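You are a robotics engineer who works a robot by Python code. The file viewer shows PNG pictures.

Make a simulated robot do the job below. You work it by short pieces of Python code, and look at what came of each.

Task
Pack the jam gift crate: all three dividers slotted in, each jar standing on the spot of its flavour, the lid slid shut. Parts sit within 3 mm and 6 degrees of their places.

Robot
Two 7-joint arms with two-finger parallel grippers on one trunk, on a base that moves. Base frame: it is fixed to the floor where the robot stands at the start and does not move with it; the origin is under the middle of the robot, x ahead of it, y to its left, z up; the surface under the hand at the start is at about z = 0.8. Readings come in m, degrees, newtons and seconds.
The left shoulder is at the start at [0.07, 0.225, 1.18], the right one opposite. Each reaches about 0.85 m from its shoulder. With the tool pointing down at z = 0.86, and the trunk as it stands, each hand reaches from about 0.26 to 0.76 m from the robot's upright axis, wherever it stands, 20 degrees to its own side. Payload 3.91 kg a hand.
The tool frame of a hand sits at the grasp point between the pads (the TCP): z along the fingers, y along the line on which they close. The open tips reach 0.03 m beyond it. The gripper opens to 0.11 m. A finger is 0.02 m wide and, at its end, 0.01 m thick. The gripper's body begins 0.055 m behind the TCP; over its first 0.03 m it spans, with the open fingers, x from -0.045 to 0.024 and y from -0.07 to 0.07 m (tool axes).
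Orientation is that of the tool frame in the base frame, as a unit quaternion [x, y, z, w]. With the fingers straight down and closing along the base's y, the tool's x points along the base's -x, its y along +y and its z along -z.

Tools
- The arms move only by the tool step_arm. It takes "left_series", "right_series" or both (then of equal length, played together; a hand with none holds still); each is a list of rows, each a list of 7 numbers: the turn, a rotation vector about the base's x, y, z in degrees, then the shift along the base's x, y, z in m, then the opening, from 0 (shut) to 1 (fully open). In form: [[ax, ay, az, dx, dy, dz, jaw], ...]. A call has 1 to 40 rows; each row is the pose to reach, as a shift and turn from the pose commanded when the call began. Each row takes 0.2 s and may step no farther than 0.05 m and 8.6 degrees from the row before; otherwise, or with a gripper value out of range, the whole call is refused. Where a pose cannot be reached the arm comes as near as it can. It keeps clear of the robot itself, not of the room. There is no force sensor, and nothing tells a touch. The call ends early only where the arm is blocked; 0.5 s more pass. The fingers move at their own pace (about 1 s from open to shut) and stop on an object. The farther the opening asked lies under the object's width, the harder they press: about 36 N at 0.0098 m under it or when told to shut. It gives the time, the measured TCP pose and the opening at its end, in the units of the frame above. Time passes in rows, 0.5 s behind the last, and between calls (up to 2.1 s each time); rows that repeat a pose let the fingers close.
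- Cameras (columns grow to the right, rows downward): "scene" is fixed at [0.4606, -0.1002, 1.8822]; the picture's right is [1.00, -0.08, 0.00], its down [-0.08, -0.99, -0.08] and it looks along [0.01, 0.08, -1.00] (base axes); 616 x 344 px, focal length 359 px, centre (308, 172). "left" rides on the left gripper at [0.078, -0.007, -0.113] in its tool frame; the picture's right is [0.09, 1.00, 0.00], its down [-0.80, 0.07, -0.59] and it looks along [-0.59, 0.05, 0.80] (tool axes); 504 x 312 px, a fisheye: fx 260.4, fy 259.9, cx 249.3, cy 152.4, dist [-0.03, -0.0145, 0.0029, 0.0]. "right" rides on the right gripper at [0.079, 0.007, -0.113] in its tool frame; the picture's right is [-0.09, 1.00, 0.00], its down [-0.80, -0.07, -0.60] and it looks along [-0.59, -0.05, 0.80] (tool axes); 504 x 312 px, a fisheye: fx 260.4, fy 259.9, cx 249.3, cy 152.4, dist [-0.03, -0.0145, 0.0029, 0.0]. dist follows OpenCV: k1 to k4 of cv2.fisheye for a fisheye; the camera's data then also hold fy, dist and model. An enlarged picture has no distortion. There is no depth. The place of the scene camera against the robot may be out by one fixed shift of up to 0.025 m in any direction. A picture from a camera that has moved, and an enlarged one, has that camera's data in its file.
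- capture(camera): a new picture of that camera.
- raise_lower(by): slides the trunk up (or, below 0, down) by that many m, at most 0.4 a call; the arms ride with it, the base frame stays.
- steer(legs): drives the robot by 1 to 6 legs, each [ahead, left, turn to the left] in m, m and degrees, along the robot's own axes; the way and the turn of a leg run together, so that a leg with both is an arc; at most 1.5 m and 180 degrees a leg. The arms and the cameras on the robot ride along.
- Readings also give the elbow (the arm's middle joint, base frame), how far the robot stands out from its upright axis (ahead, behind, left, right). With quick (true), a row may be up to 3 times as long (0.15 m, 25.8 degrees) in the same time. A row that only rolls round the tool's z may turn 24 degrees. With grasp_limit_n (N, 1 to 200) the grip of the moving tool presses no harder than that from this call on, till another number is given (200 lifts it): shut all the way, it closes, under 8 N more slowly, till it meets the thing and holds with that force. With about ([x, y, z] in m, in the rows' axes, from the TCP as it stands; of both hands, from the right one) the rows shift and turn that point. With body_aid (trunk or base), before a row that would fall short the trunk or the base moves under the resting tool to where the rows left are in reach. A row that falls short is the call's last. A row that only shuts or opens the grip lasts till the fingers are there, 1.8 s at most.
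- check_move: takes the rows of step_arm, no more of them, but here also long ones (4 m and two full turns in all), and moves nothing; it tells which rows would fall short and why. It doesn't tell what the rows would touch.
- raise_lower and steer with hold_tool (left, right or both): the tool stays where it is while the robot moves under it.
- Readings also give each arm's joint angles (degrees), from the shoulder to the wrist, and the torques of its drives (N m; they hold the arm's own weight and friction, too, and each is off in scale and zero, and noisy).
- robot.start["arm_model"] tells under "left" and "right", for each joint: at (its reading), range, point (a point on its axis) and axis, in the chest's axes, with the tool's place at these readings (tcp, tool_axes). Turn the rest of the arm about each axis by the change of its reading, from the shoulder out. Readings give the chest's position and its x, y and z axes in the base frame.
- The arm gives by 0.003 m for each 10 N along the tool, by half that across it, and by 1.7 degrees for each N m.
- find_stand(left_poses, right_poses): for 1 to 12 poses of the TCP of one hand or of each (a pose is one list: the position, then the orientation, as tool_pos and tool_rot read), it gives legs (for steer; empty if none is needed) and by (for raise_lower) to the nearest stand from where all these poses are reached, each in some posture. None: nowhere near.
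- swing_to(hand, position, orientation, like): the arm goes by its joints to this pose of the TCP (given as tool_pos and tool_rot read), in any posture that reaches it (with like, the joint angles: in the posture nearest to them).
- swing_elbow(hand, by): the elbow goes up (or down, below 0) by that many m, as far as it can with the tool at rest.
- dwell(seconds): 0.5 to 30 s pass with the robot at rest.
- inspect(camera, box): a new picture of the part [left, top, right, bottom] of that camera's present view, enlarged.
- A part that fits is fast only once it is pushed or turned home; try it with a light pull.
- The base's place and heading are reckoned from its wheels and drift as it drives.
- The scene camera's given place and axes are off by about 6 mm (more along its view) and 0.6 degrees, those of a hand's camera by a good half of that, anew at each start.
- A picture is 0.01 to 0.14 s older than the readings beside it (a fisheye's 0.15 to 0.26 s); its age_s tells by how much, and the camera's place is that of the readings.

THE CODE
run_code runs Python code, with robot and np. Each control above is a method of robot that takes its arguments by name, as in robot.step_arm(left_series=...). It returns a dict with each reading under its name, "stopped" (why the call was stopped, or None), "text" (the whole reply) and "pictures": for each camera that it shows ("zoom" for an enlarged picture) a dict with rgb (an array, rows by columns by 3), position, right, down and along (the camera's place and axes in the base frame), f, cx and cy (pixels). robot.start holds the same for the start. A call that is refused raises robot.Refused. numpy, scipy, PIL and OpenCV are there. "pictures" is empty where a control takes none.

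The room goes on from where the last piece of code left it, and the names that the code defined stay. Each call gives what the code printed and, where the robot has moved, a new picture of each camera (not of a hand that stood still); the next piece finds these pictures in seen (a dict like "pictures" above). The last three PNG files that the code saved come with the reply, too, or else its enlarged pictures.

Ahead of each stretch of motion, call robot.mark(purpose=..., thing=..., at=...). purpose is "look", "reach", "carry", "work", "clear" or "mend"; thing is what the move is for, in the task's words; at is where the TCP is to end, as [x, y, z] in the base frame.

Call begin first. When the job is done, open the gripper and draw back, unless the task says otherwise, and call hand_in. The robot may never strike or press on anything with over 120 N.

Request:
begin()

```text
The code runs in /workdir/runs/start0.
time: 0.0
left_tool_pos: [0.3707, 0.0633, 1.1203]
left_tool_rot: [0.0, 1.0, 0.001, -0.002]
left_grip_width: 0.1098
left_joint angles: [161.3, 19.1, -126.8, 119.0, -49.1, 53.9, -172.2]
left_joint torques: [9.82, 1.55, 3.07, -6.66, 0.09, 0.01, 0.01]
left_elbow: [0.1742, 0.3084, 1.4517]
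right_tool_pos: [0.4149, -0.2999, 1.1218]
right_tool_rot: [0.0, 1.0, 0.0, -0.001]
right_grip_width: 0.1099
right_joint angles: [-11.6, 138.5, 27.1, 113.2, -74.7, 46.0, 136.9]
right_joint torques: [10.01, 6.1, 5.61, -5.75, -0.02, -0.06, 0.07]
right_elbow: [0.1351, -0.4183, 1.4003]
trunk travel left (down, up): [-0.675, 0.265]
robot x, y, heading: [0.0005, -0.0008, 0.1]
stands out: [0.467, 0.265, 0.379, 0.499]
chest position: [0.0035, -0.0011, 1.18]
chest axes: [[1.0, 0.0, -0.003], [0.0, 1.0, 0.0009], [0.003, -0.0009, 1.0]]
at 0 s; pictures: scene, right, left
```

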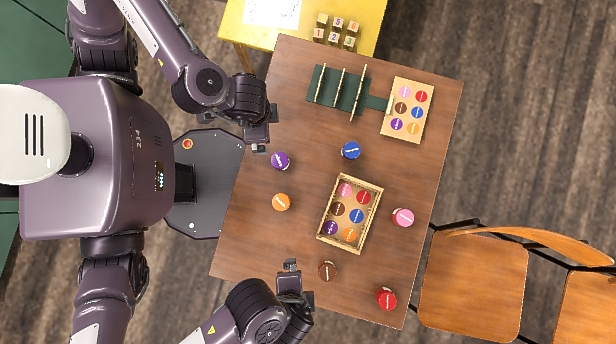

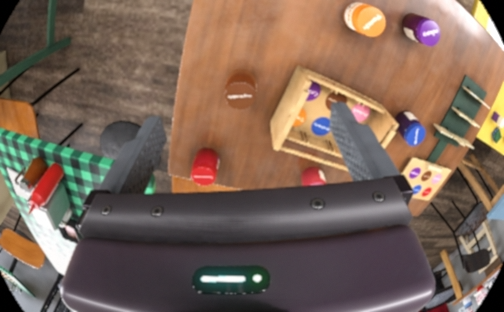

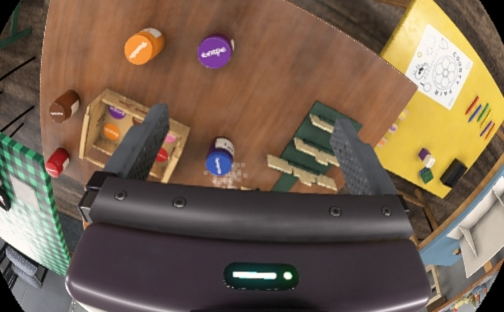

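```python
print(robot.start.keys())
for k,v in robot.start['pictures'].items():
    print(k,{a:b for a,b in v.items() if a!='rgb'})
print(robot.start['arm_model'])
r=robot.inspect(camera='scene',box=[300,160,400,265])
print(r['text'])
z1=r['pictures']['zoom']
print({a:b for a,b in z1.items() if a!='rgb'}, z1['rgb'].shape)
r=robot.inspect(camera='scene',box=[295,50,395,130]); z2=r['pictures']['zoom']
r=robot.inspect(camera='scene',box=[360,65,450,155]); z3=r['pictures']['zoom']
```

```text
dict_keys(['stopped', 'text', 'time', 'left_tool_pos', 'left_tool_rot', 'left_grip_width', 'left_joint angles', 'left_joint torques', 'left_elbow', 'right_tool_pos', 'right_tool_rot', 'right_grip_width', 'right_joint angles', 'right_joint torques', 'right_elbow', 'trunk travel left (down, up)', 'robot x, y, heading', 'stands out', 'chest position', 'chest axes', 'pictures', 'arm_model'])
scene {'position': array([ 0.4606, -0.1002,  1.8822]), 'right': array([ 0.9967, -0.0813,  0.    ]), 'down': array([-0.081 , -0.9937, -0.0775]), 'along': array([ 0.0063,  0.0772, -0.997 ]), 'f': 358.7, 'cx': 308.0, 'cy': 172.0, 'age_s': 0.015}
right {'position': array([ 0.3361, -0.2935,  1.2339]), 'right': array([8.870e-02, 9.961e-01, 4.000e-04]), 'down': array([ 0.8022, -0.0716,  0.5928]), 'along': array([ 0.5904, -0.0522, -0.8054]), 'f': 260.4, 'cx': 249.3, 'cy': 152.4, 'fy': 259.9, 'dist': array([-0.03  , -0.0145,  0.0029,  0.    ]), 'model': 'fisheye', 'age_s': 0.18}
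left {'position': array([0.2906, 0.0568, 1.2335]), 'right': array([-8.93e-02,  9.96e-01,  9.00e-04]), 'down': array([0.8017, 0.0713, 0.5935]), 'along': array([ 0.591 ,  0.0538, -0.8049]), 'f': 260.4, 'cx': 249.3, 'cy': 152.4, 'fy': 259.9, 'dist': array([-0.03  , -0.0145,  0.0029,  0.    ]), 'model': 'fisheye', 'age_s': 0.18}
{'left': {'at': [161.26, 19.12, -126.82, 119.01, -49.08, 53.95, -172.16], 'range': [[-66.0, 170.0], [-23.0, 147.0], [-147.0, 147.0], [2.0, 144.0], [-84.0, 84.0], [-115.0, 115.0], [-172.0, 172.0]], 'point': [[0.0664, 0.1561, 0.0002], [0.0664, 0.2261, 0.0002], [0.0935, 0.2557, 0.0808], [0.1697, 0.3095, 0.2699], [0.3021, 0.074, 0.177], [0.3624, 0.0658, 0.1332], [0.3627, 0.0657, 0.0782]], 'axis': [[0.0, -1.0, 0.0009], [-0.9479, 0.0003, 0.3185], [-0.3009, -0.3284, -0.8953], [0.6964, 0.5658, -0.4416], [-0.5791, 0.0795, -0.8114], [0.1358, 0.9907, 0.0002], [-0.0049, 0.0005, 1.0]], 'slides': [False, False, False, False, False, False, False], 'tcp': [0.3633, 0.0657, -0.0568], 'tool_axes': [[-1.0, -0.0005, -0.0049], [-0.0005, 1.0, -0.0005], [0.0049, -0.0005, -1.0]]}, 'right': {'at': [-11.57, 138.49, 27.08, 113.2, -74.71, 46.0, 136.9], 'range': [[-66.0, 170.0], [-23.0, 147.0], [-147.0, 147.0], [2.0, 144.0], [-84.0, 84.0], [-115.0, 115.0], [-172.0, 172.0]], 'point': [[0.0664, -0.1539, 0.0005], [0.0664, -0.2239, 0.0006], [0.0797, -0.2835, 0.0667], [0.1295, -0.4157, 0.2234], [0.3672, -0.2615, 0.1867], [0.4068, -0.2984, 0.1348], [0.4071, -0.2985, 0.0798]], 'axis': [[0.0, -1.0, 0.0009], [-0.9803, 0.0002, 0.1976], [0.148, -0.662, 0.7347], [-0.3297, 0.6674, 0.6677], [0.5034, -0.4741, 0.7224], [0.6835, 0.7299, 0.0028], [0.0051, -0.001, -1.0]], 'slides': [False, False, False, False, False, False, False], 'tcp': [0.4078, -0.2986, -0.0552], 'tool_axes': [[-1.0, 0.0003, -0.0051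], [0.0003, 1.0, -0.001], [0.0051, -0.001, -1.0]]}}
3.28 times; it has an f, cx and cy of its own
{'position': array([ 0.4606, -0.1002,  1.8822]), 'right': array([ 0.9967, -0.0813,  0.    ]), 'down': array([-0.081 , -0.9937, -0.0775]), 'along': array([ 0.0063,  0.0772, -0.997 ]), 'f': 1175.1, 'cx': 170.4, 'cy': 39.3, 'age_s': 0.015} (344, 616, 3)
at 0 s; pictures: 002_zoom.png, 003_zoom.png, 004_zoom.png
```

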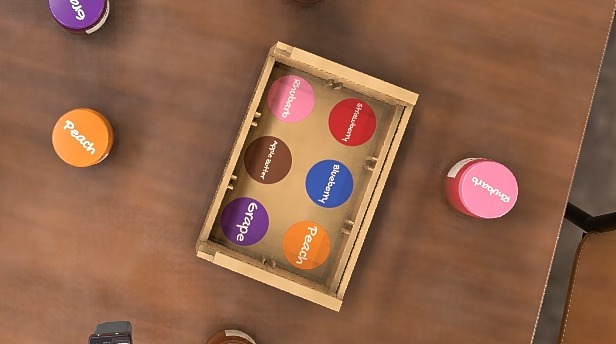

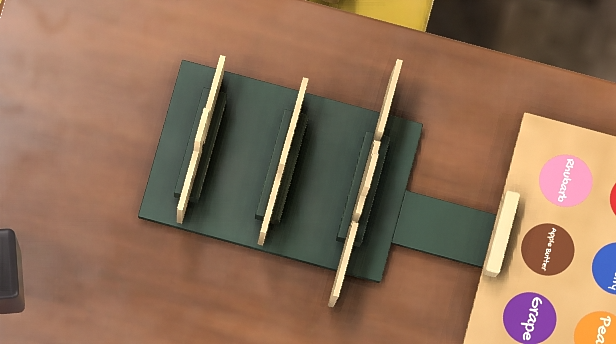

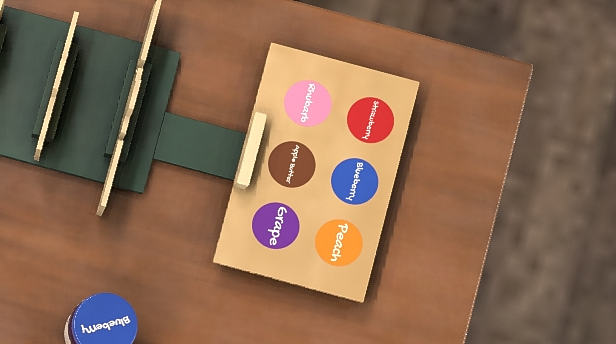

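```python
from PIL import Image
def zoom(cam,box):
    return robot.inspect(camera=cam,box=list(box))['pictures']['zoom']
def save(img,name,s=1):
    a=img['rgb'] if isinstance(img,dict) else img
    im=Image.fromarray(a.astype(np.uint8))
    if s!=1: im=im.resize((int(im.width*s),int(im.height*s)),Image.LANCZOS)
    im.save(name)
a=zoom('scene',[305,168,395,218]); b=zoom('scene',[300,208,390,258])
save(np.vstack([a['rgb'],b['rgb']]),'a.png',2)
c=zoom('left',[255,90,375,205]); save(c,'b.png',2.5)
d=zoom('right',[260,55,410,180]); save(d,'c.png',2.5)
ZA,ZB,ZC,ZD=a,b,c,d
```

```text
at 0 s; pictures: a.png, b.png, c.png
```

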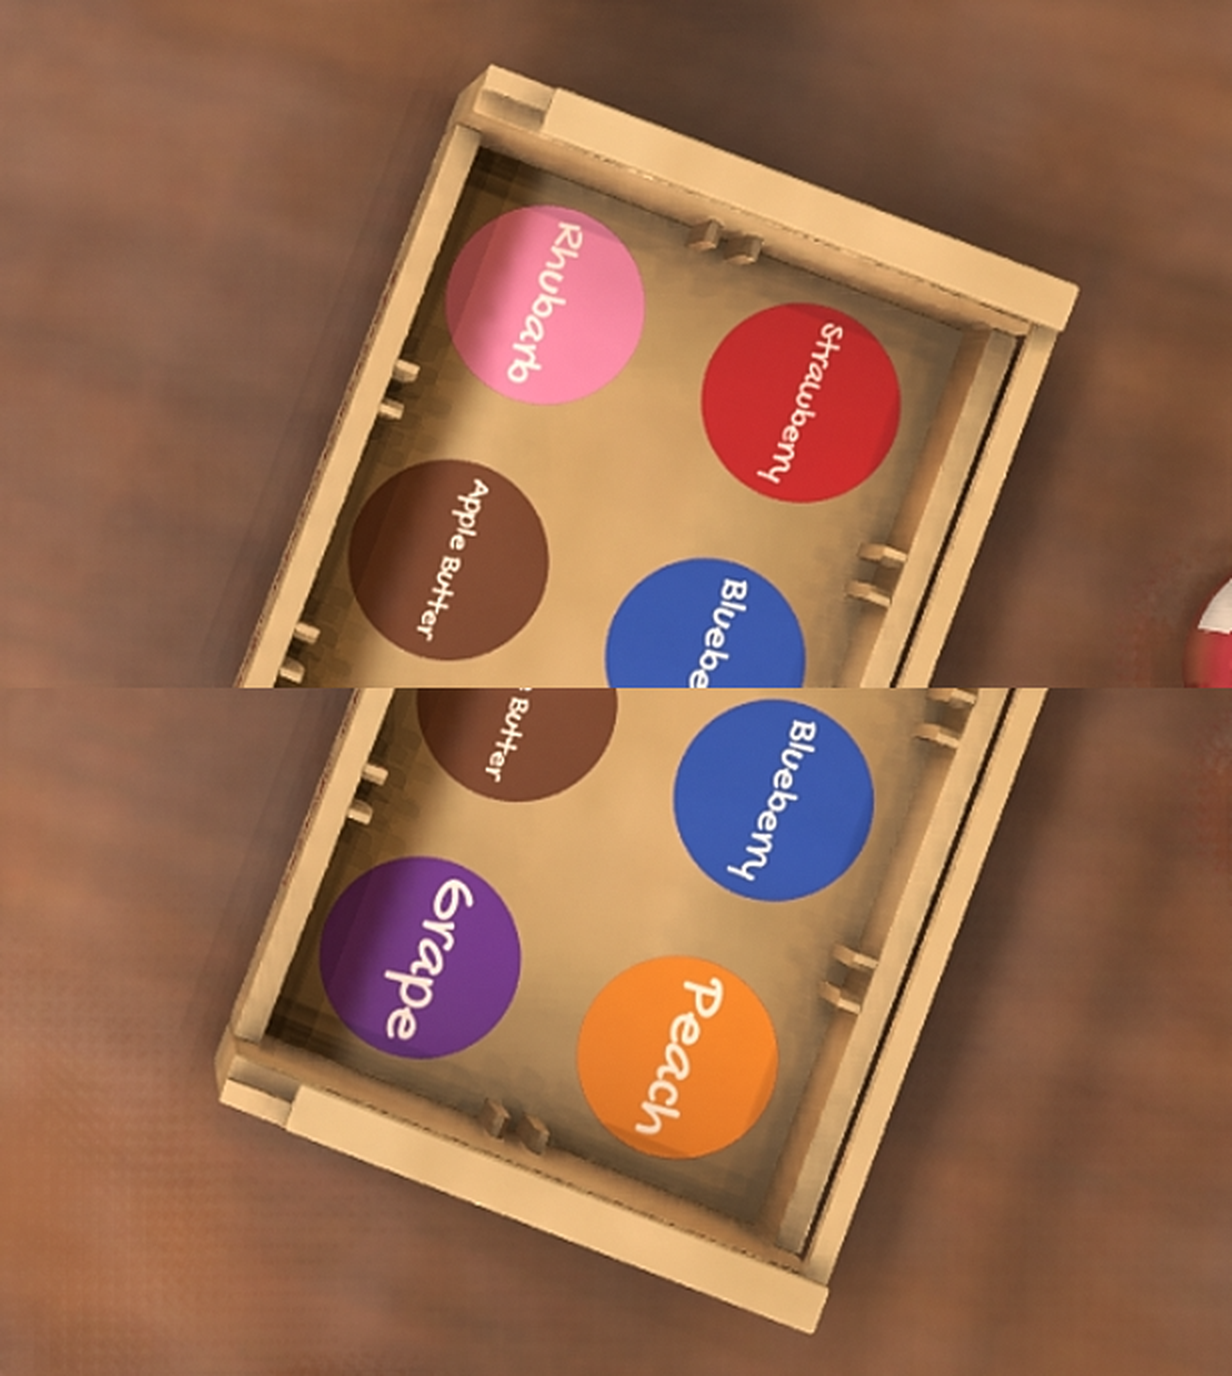

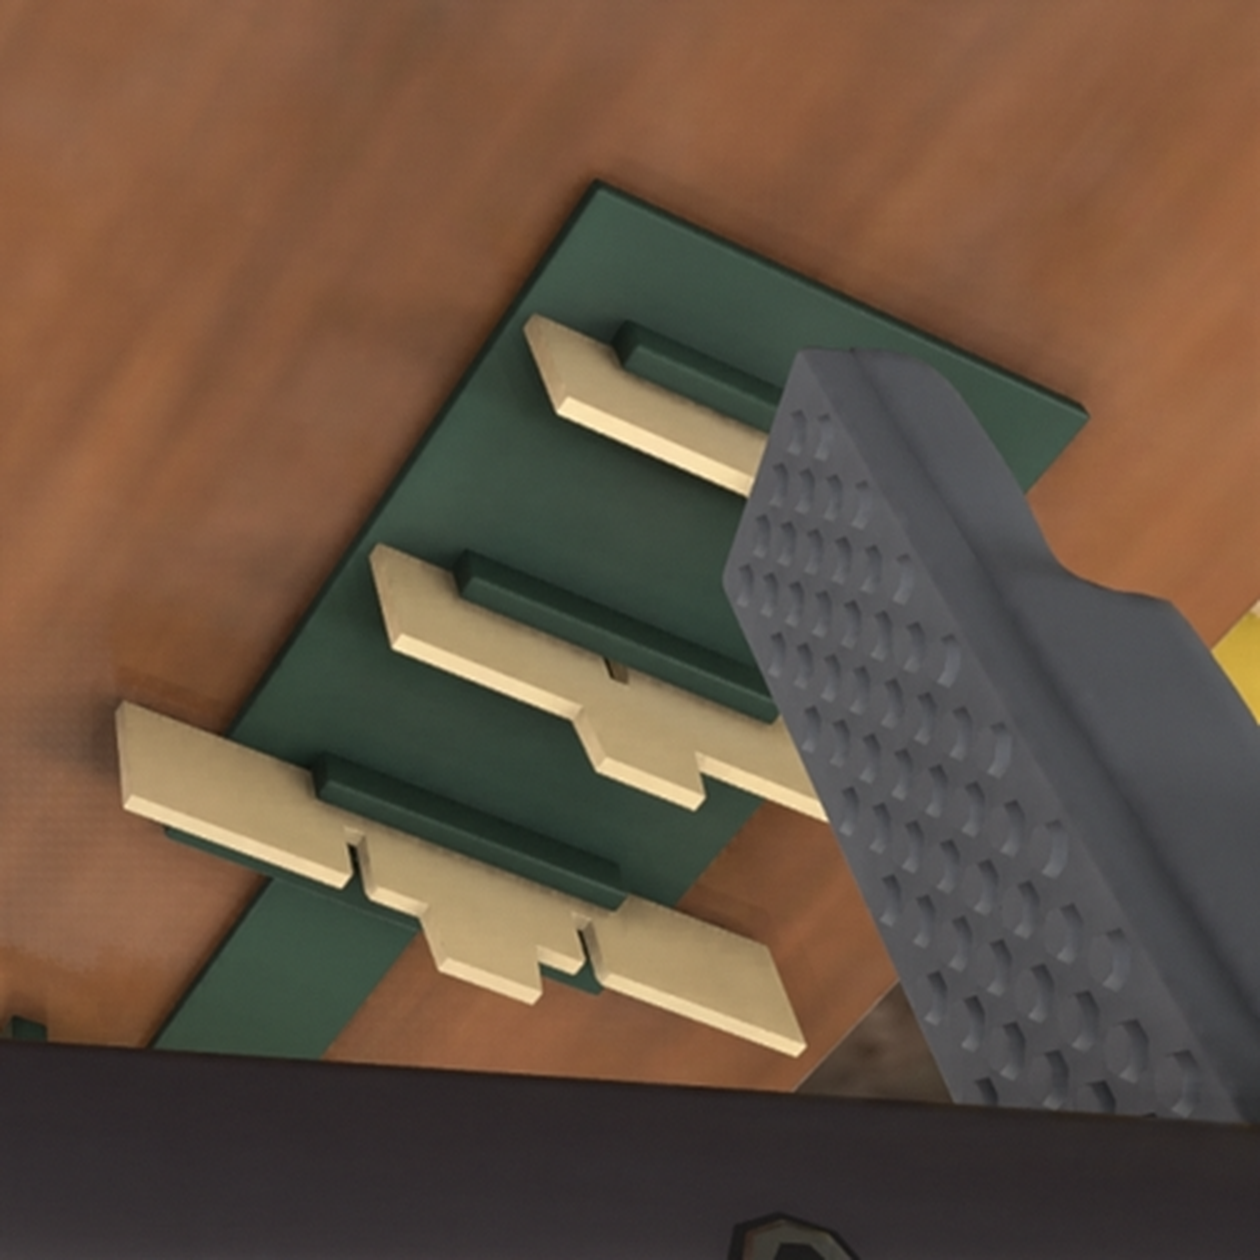

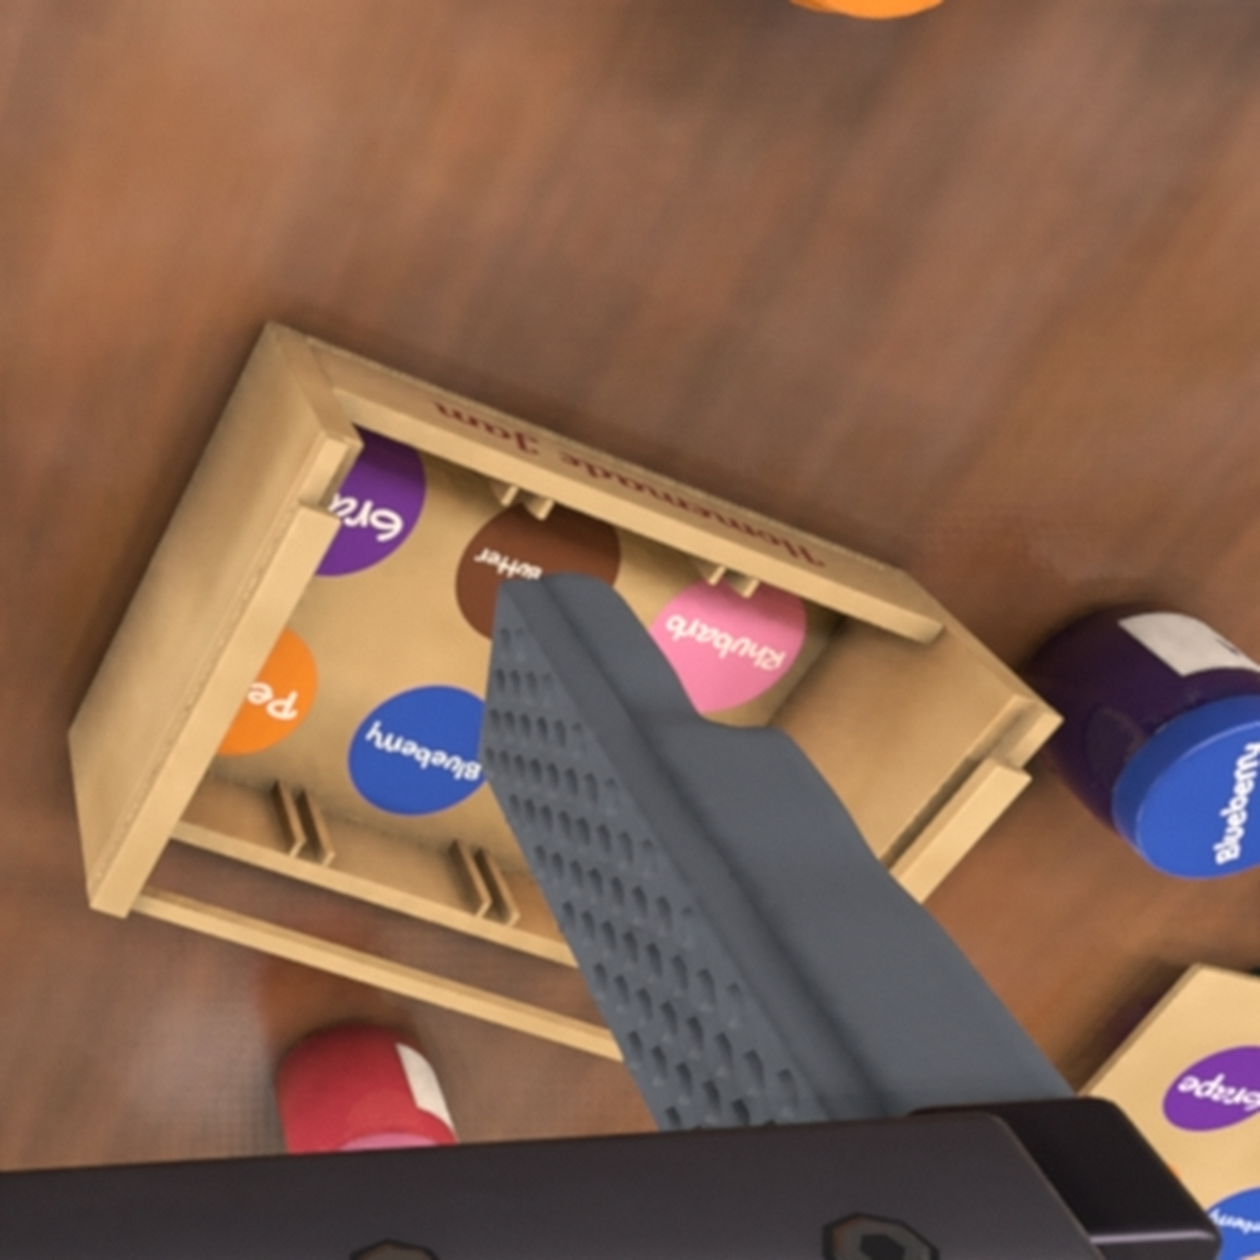

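```python
ZL1=zoom('left',[70,80,195,195]); save(ZL1,'a.png',2.5)
ZL2=zoom('left',[115,15,245,100]); save(ZL2,'b.png',2.5)
ZR2=zoom('right',[385,70,495,215]); save(ZR2,'c.png',2.5)
for z in (ZA,ZB,ZC,ZD,ZL1,ZL2,ZR2): print({a:b for a,b in z.items() if a!='rgb'}, z['rgb'].shape)
```

```text
{'position': array([ 0.4606, -0.1002,  1.8822]), 'right': array([ 0.9967, -0.0813,  0.    ]), 'down': array([-0.081 , -0.9937, -0.0775]), 'along': array([ 0.0063,  0.0772, -0.997 ]), 'f': 2454.9, 'cx': 20.5, 'cy': 28.3, 'age_s': 0.015} (344, 616, 3)
{'position': array([ 0.4606, -0.1002,  1.8822]), 'right': array([ 0.9967, -0.0813,  0.    ]), 'down': array([-0.081 , -0.9937, -0.0775]), 'along': array([ 0.0063,  0.0772, -0.997 ]), 'f': 2454.9, 'cx': 54.8, 'cy': -245.5, 'age_s': 0.015} (344, 616, 3)
{'position': array([0.2906, 0.0568, 1.2335]), 'right': array([-8.93e-02,  9.96e-01,  9.00e-04]), 'down': array([0.8017, 0.0713, 0.5935]), 'along': array([ 0.591 ,  0.0538, -0.8049]), 'f': 968.3, 'cx': -21.4, 'cy': 273.0, 'age_s': 0.18} (504, 504, 3)
{'position': array([ 0.3361, -0.2935,  1.2339]), 'right': array([8.870e-02, 9.961e-01, 4.000e-04]), 'down': array([ 0.8022, -0.0716,  0.5928]), 'along': array([ 0.5904, -0.0522, -0.8054]), 'f': 686.2, 'cx': -28.4, 'cy': 370.6, 'age_s': 0.18} (504, 504, 3)
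{'position': array([0.2906, 0.0568, 1.2335]), 'right': array([-8.93e-02,  9.96e-01,  9.00e-04]), 'down': array([0.8017, 0.0713, 0.5935]), 'along': array([ 0.591 ,  0.0538, -0.8049]), 'f': 755.3, 'cx': 664.2, 'cy': 309.4, 'age_s': 0.18} (504, 504, 3)
{'position': array([0.2906, 0.0568, 1.2335]), 'right': array([-8.93e-02,  9.96e-01,  9.00e-04]), 'down': array([0.8017, 0.0713, 0.5935]), 'along': array([ 0.591 ,  0.0538, -0.8049]), 'f': 787.9, 'cx': 517.0, 'cy': 597.5, 'age_s': 0.18} (504, 504, 3)
{'position': array([ 0.3361, -0.2935,  1.2339]), 'right': array([8.870e-02, 9.961e-01, 4.000e-04]), 'down': array([ 0.8022, -0.0716,  0.5928]), 'along': array([ 0.5904, -0.0522, -0.8054]), 'f': 481.5, 'cx': -279.9, 'cy': 287.0, 'age_s': 0.18} (504, 504, 3)
at 0 s; pictures: a.png, b.png, c.png
```

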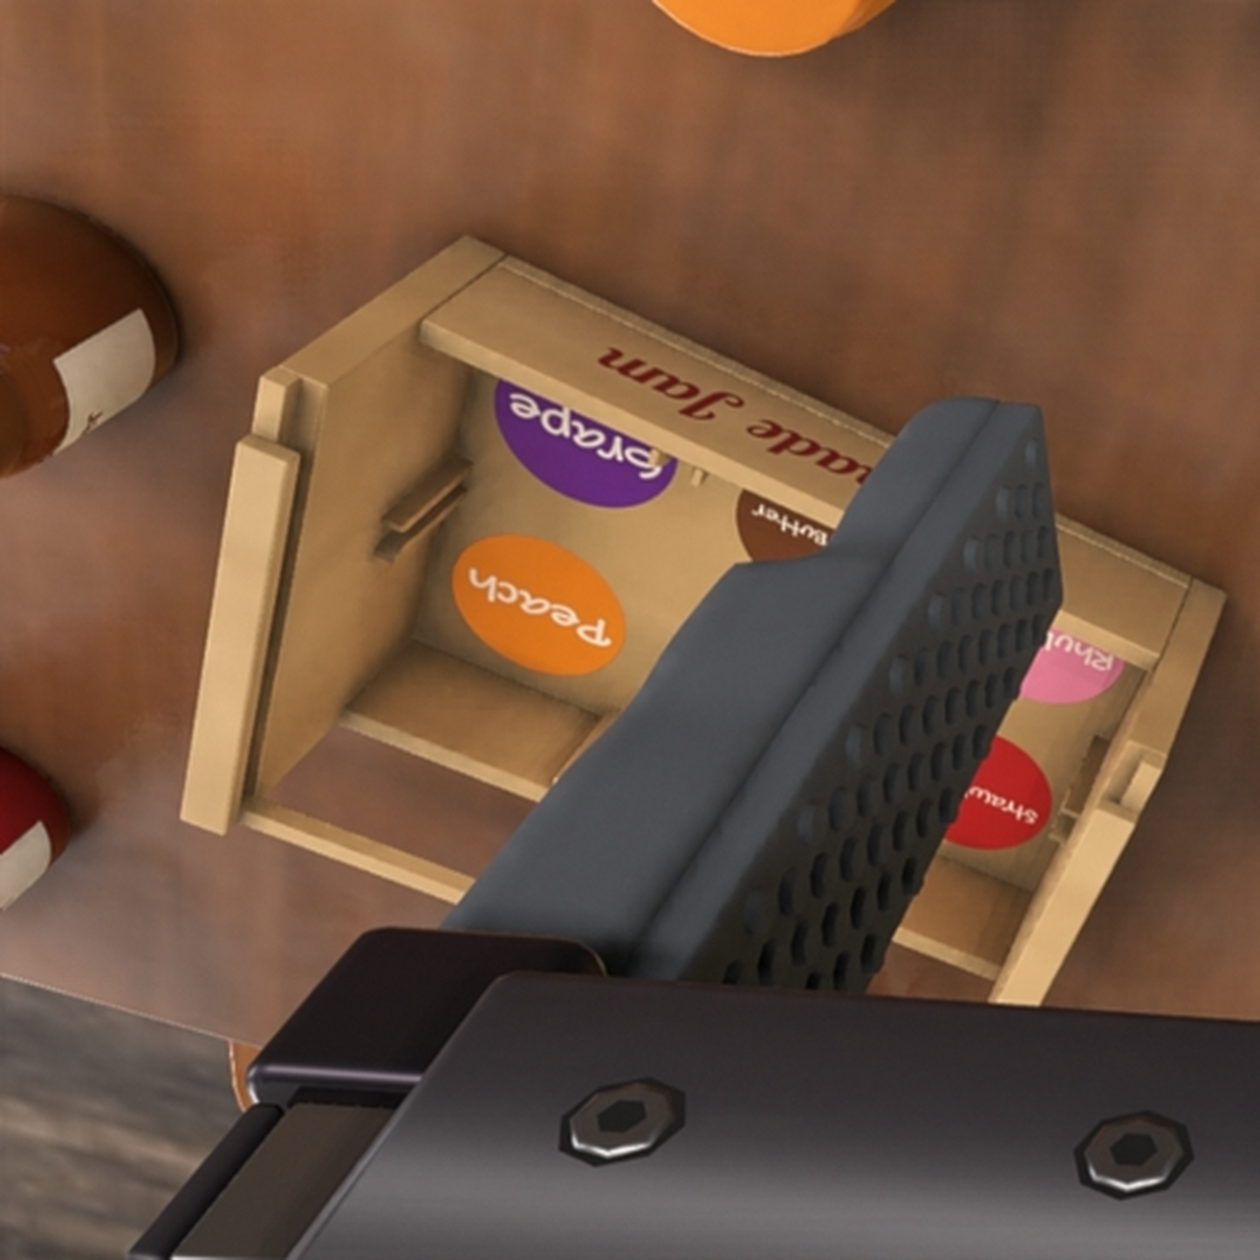

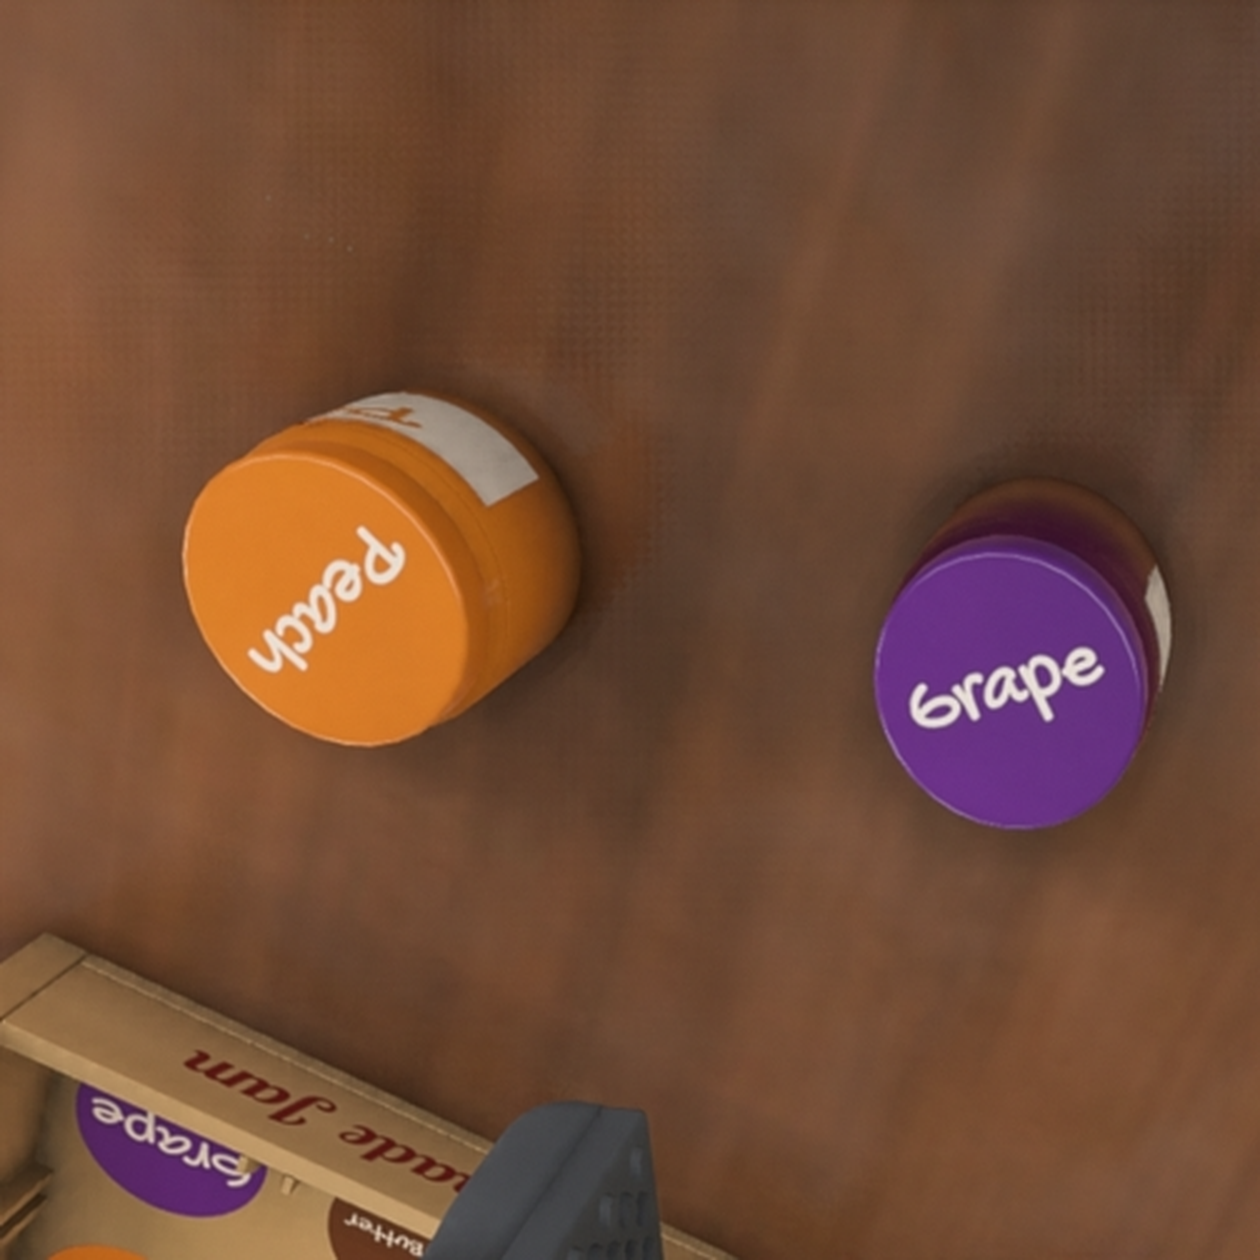

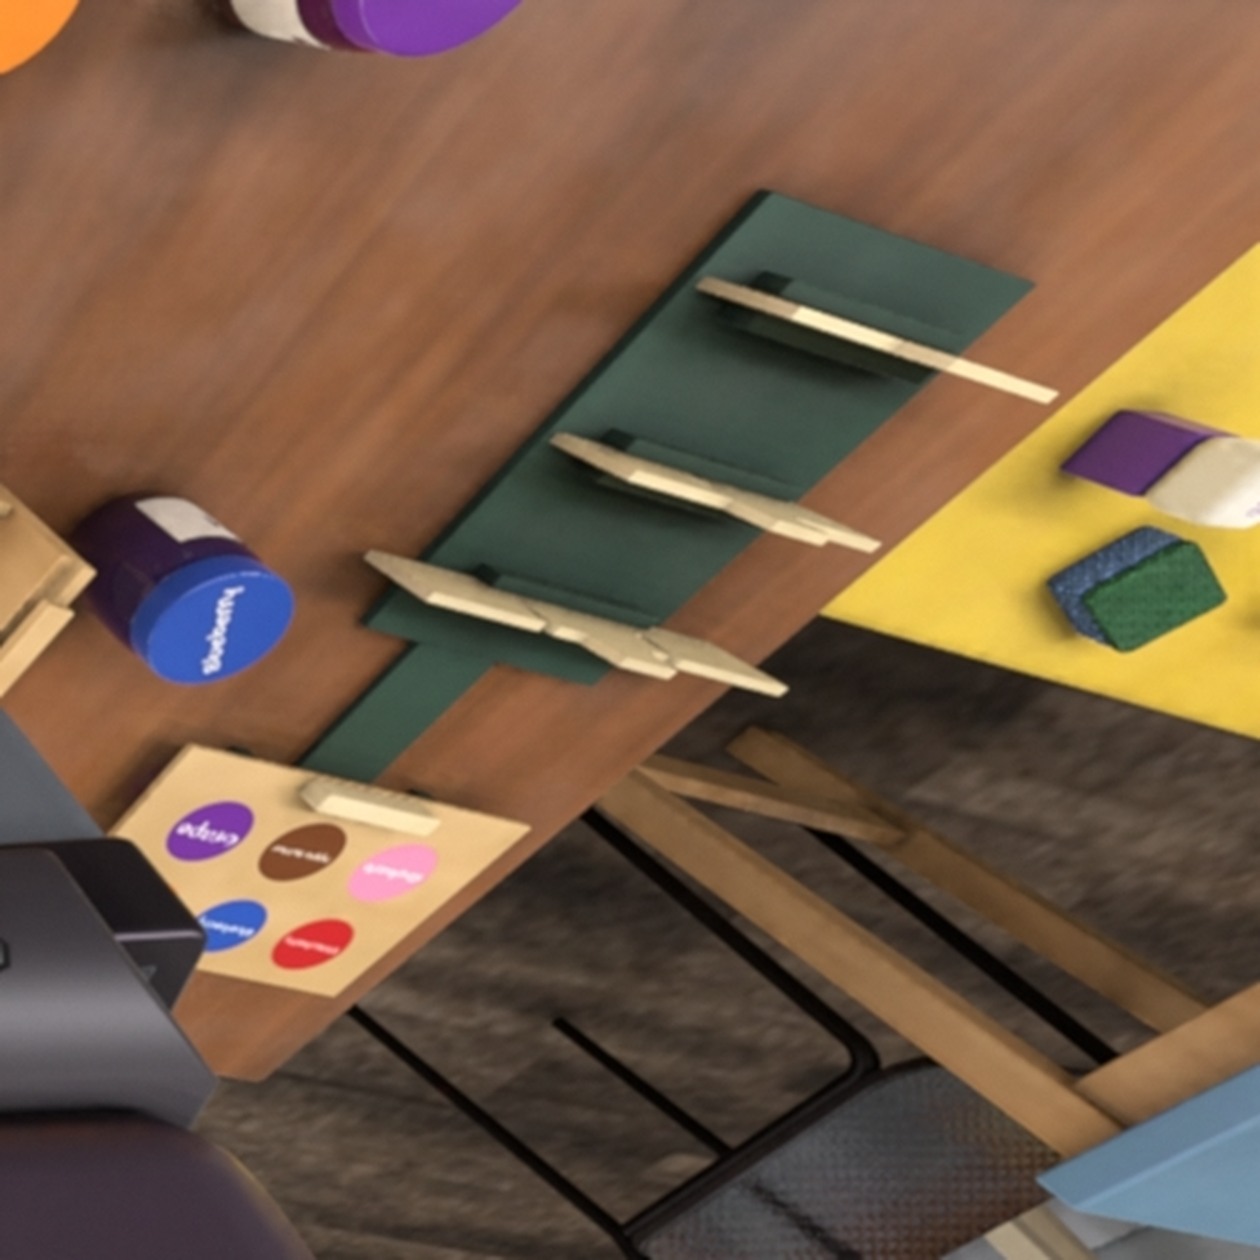

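```python
import cv2
from scipy.spatial.transform import Rotation as Rot
from scipy.optimize import least_squares
np.set_printoptions(precision=4,suppress=True,linewidth=150)
CORR={'scene':np.zeros(6),'left':np.zeros(6),'right':np.zeros(6)}  # cam-frame shift (m), rotvec (rad)
def tag(z,cam): z['cam']=cam; return z
for z in (ZA,ZB,z1,z2,z3): tag(z,'scene')
for z in (ZC,ZL1,ZL2): tag(z,'left')
for z in (ZD,ZR2): tag(z,'right')
S0={k:tag(dict(v),k) for k,v in robot.start['pictures'].items()}
def zoom(cam,box):
    return tag(robot.inspect(camera=cam,box=[float(b) for b in box])['pictures']['zoom'],cam)
def campose(z,corr=None):
    if '_R' not in z:
        M=np.stack([z['right'],z['down'],z['along']],1); U,_,Vt=np.linalg.svd(M); z['_R']=U@Vt
    R=z['_R']; c=(corr or CORR)[z['cam']]
    return R@Rot.from_rotvec(c[3:]).as_matrix(), np.array(z['position'])+R@c[:3]
def proj(z,P,corr=None):
    R,p=campose(z,corr); P=np.asarray(P,float); q=(P-p)@R
    x=q[...,0]/q[...,2]; y=q[...,1]/q[...,2]
    if z.get('model')=='fisheye':
        r=np.hypot(q[...,0],q[...,1])+1e-12; th=np.arctan2(r,q[...,2]); k=z['dist']
        td=th*(1+k[0]*th**2+k[1]*th**4+k[2]*th**6+k[3]*th**8)
        return np.stack([z['f']*td*q[...,0]/r+z['cx'],z['fy']*td*q[...,1]/r+z['cy']],-1)
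    return np.stack([z['f']*x+z['cx'],z.get('fy',z['f'])*y+z['cy']],-1)
def ray(z,uv,corr=None):
    R,p=campose(z,corr); uv=np.asarray(uv,float)
    x=(uv[...,0]-z['cx'])/z['f']; y=(uv[...,1]-z['cy'])/z.get('fy',z['f'])
    if z.get('model')=='fisheye':
        td=np.hypot(x,y)+1e-12; th=td.copy(); k=z['dist']
        for _ in range(30): th=td/(1+k[0]*th**2+k[1]*th**4+k[2]*th**6+k[3]*th**8)
        d=np.stack([np.sin(th)*x/td,np.sin(th)*y/td,np.cos(th)],-1)
    else: d=np.stack([x,y,np.ones_like(x)],-1)
    d=d@R.T; return p,d/np.linalg.norm(d,axis=-1,keepdims=True)
def onz(z,uv,h,corr=None):
    p,d=ray(z,uv,corr); t=(h-p[2])/d[...,2]; return p+d*np.asarray(t)[...,None]
def tri(obs,corr=None):
    A=np.zeros((3,3));b=np.zeros(3)
    for z,uv in obs:
        p,d=ray(z,uv,corr); M=np.eye(3)-np.outer(d,d); A+=M;b+=M@p
    return np.linalg.solve(A,b)
def o(z,u,v,s): return (z,np.array([u/s,v/s]))
PTS={
'Rbot_no':[o(ZD,270,322,2.5),o(ZL1,468,236,2.5),o(ZL2,48,933,2.5)],
'Lbot_no':[o(ZD,903,570,2.5),o(ZL1,1226,596,2.5)],
'Rtop_no':[o(ZD,322,432,2.5),o(ZL1,261,378,2.5),o(ZB,220,1101-688,2)],
'Ltop_no':[o(ZD,1063,719,2.5),o(ZL1,1162,770,2.5),o(ZA,492,66,2)],
'Rcap_no':[o(ZD,303,505,2.5),o(ZL1,239,443,2.5),o(ZB,286,1130-688,2)],
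'Rcap_ni':[o(ZD,338,517,2.5),o(ZL1,287,460,2.5),o(ZB,301,1085-688,2)],
'Rcap_fo':[o(ZD,91,908,2.5),o(ZL1,180,818,2.5),o(ZB,814,1334-688,2)],
'Rcap_fi':[o(ZD,126,918,2.5),o(ZL1,226,835,2.5),o(ZB,829,1290-688,2)],
'Lcap_ni':[o(ZD,990,762,2.5),o(ZL1,1099,808,2.5),o(ZA,543,132,2)],
'Lcap_no':[o(ZD,1031,777,2.5),o(ZL1,1134,822,2.5),o(ZA,557,88,2)],
'peach_spot':[o(ZL1,539,605,2.5),o(ZB,677,1057-688,2)],
'blue_spot':[o(ZD,425,750,2.5),o(ZB,773,800-688,2)],
'rack_nr':[o(ZC,596,182,2.5),o(ZR2,768,191,2.5),o(z2,138,216,1)],
'rack_nl':[o(ZC,1090,414,2.5),o(ZR2,1035,284,2.5),o(z2,182,60,1)],
'long_topR':[o(ZC,127,803,2.5),o(ZR2,432,597,2.5),o(z2,334,288,1)],
'long_topL':[o(ZC,802,1050,2.5),o(ZR2,785,692,2.5),o(z2,400,60,1)],
'long_tabR':[o(ZC,441,963,2.5),o(ZR2,622,662,2.5)],
'long_tabL':[o(ZC,537,997,2.5),o(ZR2,674,675,2.5)],
'long_botR':[o(ZC,119,708,2.5),o(ZR2,367,555,2.5)],
's2_topR':[o(ZC,395,643,2.5),o(ZR2,633,474,2.5)],
's2_botR':[o(ZC,373,550,2.5),o(ZR2,553,438,2.5)],
's2_topL':[o(ZR2,878,547,2.5),o(z2,306,79,1)],
's1_topR':[o(ZC,562,407,2.5),o(ZR2,796,315,2.5)],
's1_botR':[o(ZC,528,321,2.5),o(ZR2,700,284,2.5)],
's1_topL':[o(ZR2,1055,398,2.5),o(z2,222,56,1)],
's2_tabR':[o(ZC,599,765,2.5)],
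'lid_nr':[o(ZR2,189,745,2.5),o(z3,213,262,1),o(ZD,1194,965,2.5)],
'lid_nl':[o(ZR2,533,828,2.5),o(z3,272,43,1)],
'lid_fl':[o(ZR2,334,997,2.5),o(z3,419,82,1)],
'blue_top':[o(ZR2,220,628,2.5),o(S0['scene'],351,150,1)],
'peach_top':[o(ZL2,325,597,2.5),o(z1,81,137,1)],
}
PTS={k:v for k,v in PTS.items() if len(v)>1}
names=list(PTS)
def unpack(x): return {'scene':x[:6],'left':x[6:12],'right':x[12:18]}
SIG=np.r_[[.016]*3,[.007]*3,[.002]*3,[.004]*3,[.002]*3,[.004]*3]
def res(x):
    c=unpack(x); r=[x[:18]/SIG]
    for i,n in enumerate(names):
        for z,uv in PTS[n]: r.append((proj(z,x[18+3*i:21+3*i],c)-uv)/1.0)
    return np.concatenate(r)
x0=np.r_[np.zeros(18),np.concatenate([tri(PTS[n]) for n in names])]
s=least_squares(res,x0,loss='soft_l1',x_scale=0.001)
CORR=unpack(s.x.copy()); print(CORR)
W={}
for i,n in enumerate(names):
    W[n]=s.x[18+3*i:21+3*i]; print(n,W[n],[np.round(proj(z,W[n])-uv,1) for z,uv in PTS[n]])
```

```text
{'scene': array([ 0.0068,  0.0074, -0.0091, -0.0015, -0.003 , -0.0055]), 'left': array([-0.0002, -0.0005, -0.0005,  0.0002, -0.0066,  0.002 ]), 'right': array([ 0.0005,  0.0003,  0.0005, -0.001 ,  0.0023,  0.0001])}
Rbot_no [ 0.4792 -0.2175  0.7913] [array([0. , 0.1]), array([-0.1, -0.1]), array([ 0.1, -0. ])]
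Lbot_no [ 0.5635 -0.0402  0.7924] [array([0.2, 1.2]), array([-0. , -1.2])]
Rtop_no [ 0.4786 -0.2187  0.8716] [array([1. , 1.2]), array([ 0.2, -1.5]), array([0.1, 0.7])]
Ltop_no [ 0.5632 -0.0401  0.8745] [array([-0.5, -0.2]), array([-0.5,  0.4]), array([-0.2, -0.7])]
Rcap_no [ 0.4915 -0.2242  0.8779] [array([-0.6,  0.1]), array([-0.4, -0.1]), array([ 0.1, -0.9])]
Rcap_ni [ 0.4953 -0.2159  0.8773] [array([ 0.1, -0.1]), array([0.1, 0.1]), array([-0. ,  0.2])]
Rcap_fo [ 0.5951 -0.2735  0.8785] [array([-0.1, -0.6]), array([0.3, 1. ]), array([-0.2,  0.2])]
Rcap_fi [ 0.5991 -0.2648  0.8783] [array([-0.3, -0.7]), array([-0.4,  0.3]), array([ 0.2, -0.4])]
Lcap_ni [ 0.5726 -0.0551  0.8769] [array([0.7, 0.1]), array([-0.4, -1.4]), array([0.6, 0.1])]
Lcap_no [ 0.5757 -0.0463  0.8793] [array([-0.2, -0.5]), array([0.1, 0.7]), array([-0.1, -0. ])]
peach_spot [ 0.5806 -0.2245  0.7967] [array([0.1, 0.1]), array([-0.1,  0.1])]
blue_spot [ 0.6064 -0.1698  0.7975] [array([-0.6,  0.5]), array([-0.3, -0.3])]
rack_nr [0.4791 0.1975 0.798 ] [array([0.3, 0.3]), array([-0.2, -0.1]), array([-0.2,  0.3])]
rack_nl [0.5199 0.3099 0.8   ] [array([-0.3, -0.2]), array([0.2, 0.1]), array([ 0.1, -0.3])]
long_topR [0.611  0.121  0.8349] [array([ 0.5, -0.2]), array([ 0.8, -0.2]), array([0.9, 7.4])]
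long_topL [0.6707 0.2848 0.8347] [array([-0.1,  0.1]), array([-0.1, -0. ]), array([-0.1, -0.2])]
long_tabR [0.6375 0.1913 0.8498] [array([0. , 0.1]), array([-0. , -0.1])]
long_tabL [0.645  0.2139 0.8504] [array([0. , 0.1]), array([-0. , -0.2])]
long_botR [0.6124 0.1211 0.7997] [array([-0. , -0.1]), array([0. , 0.1])]
s2_topR [0.5652 0.1694 0.8345] [array([-0. , -0.4]), array([0.1, 0.8])]
s2_botR [0.5657 0.1699 0.7998] [array([0., 0.]), array([-0., -0.])]
s2_topL [0.6034 0.276  0.8355] [array([-0.2,  0.5]), array([-0.4, -0.2])]
s1_topR [0.5088 0.1903 0.8344] [array([0. , 0.1]), array([-0. , -0.3])]
s1_botR [0.5087 0.1904 0.8004] [array([0. , 0.2]), array([-0.1, -0.4])]
s1_topL [0.5465 0.2967 0.8356] [array([ 0.1, -0.3]), array([0.3, 0.1])]
lid_nr [0.6985 0.0739 0.8095] [array([-0.2, -0.2]), array([0.3, 0.2]), array([ 0.4, -0.1])]
lid_nl [0.7604 0.2471 0.8144] [array([-0.4,  0.5]), array([-0.4, -0.2])]
lid_fl [0.8758 0.2063 0.8128] [array([ 0.3, -0.3]), array([0.2, 0.2])]
blue_top [0.6005 0.0229 0.8601] [array([ 0.1, -0.1]), array([0.5, 0.3])]
peach_top [ 0.3843 -0.1104  0.8552] [array([0.3, 0.3]), array([-1.1,  0.8])]
at 0 s; pictures: none, as the robot has not moved
```

```python
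JP={'grape':(280,160),'peach':(281,202),'blueberry':(351,150),'rhubarb':(404,218),'apple':(328,271),'strawberry':(388,300)}
JZ={}
for k,(u,v) in JP.items():
    JZ[k]=zoom('scene',[u-45,v-25,u+45,v+25])
ims=[JZ[k]['rgb'][:,136:480] for k in JP]
save(np.vstack([np.hstack(ims[:3]),np.hstack(ims[3:])]),'a.png',1.3)
ZH=zoom('scene',[350,80,440,130]); save(ZH,'b.png',2)
ZR3=zoom('right',[175,60,285,195]); save(ZR3,'c.png',2)
```

```text
at 0 s; pictures: a.png, b.png, c.png
```

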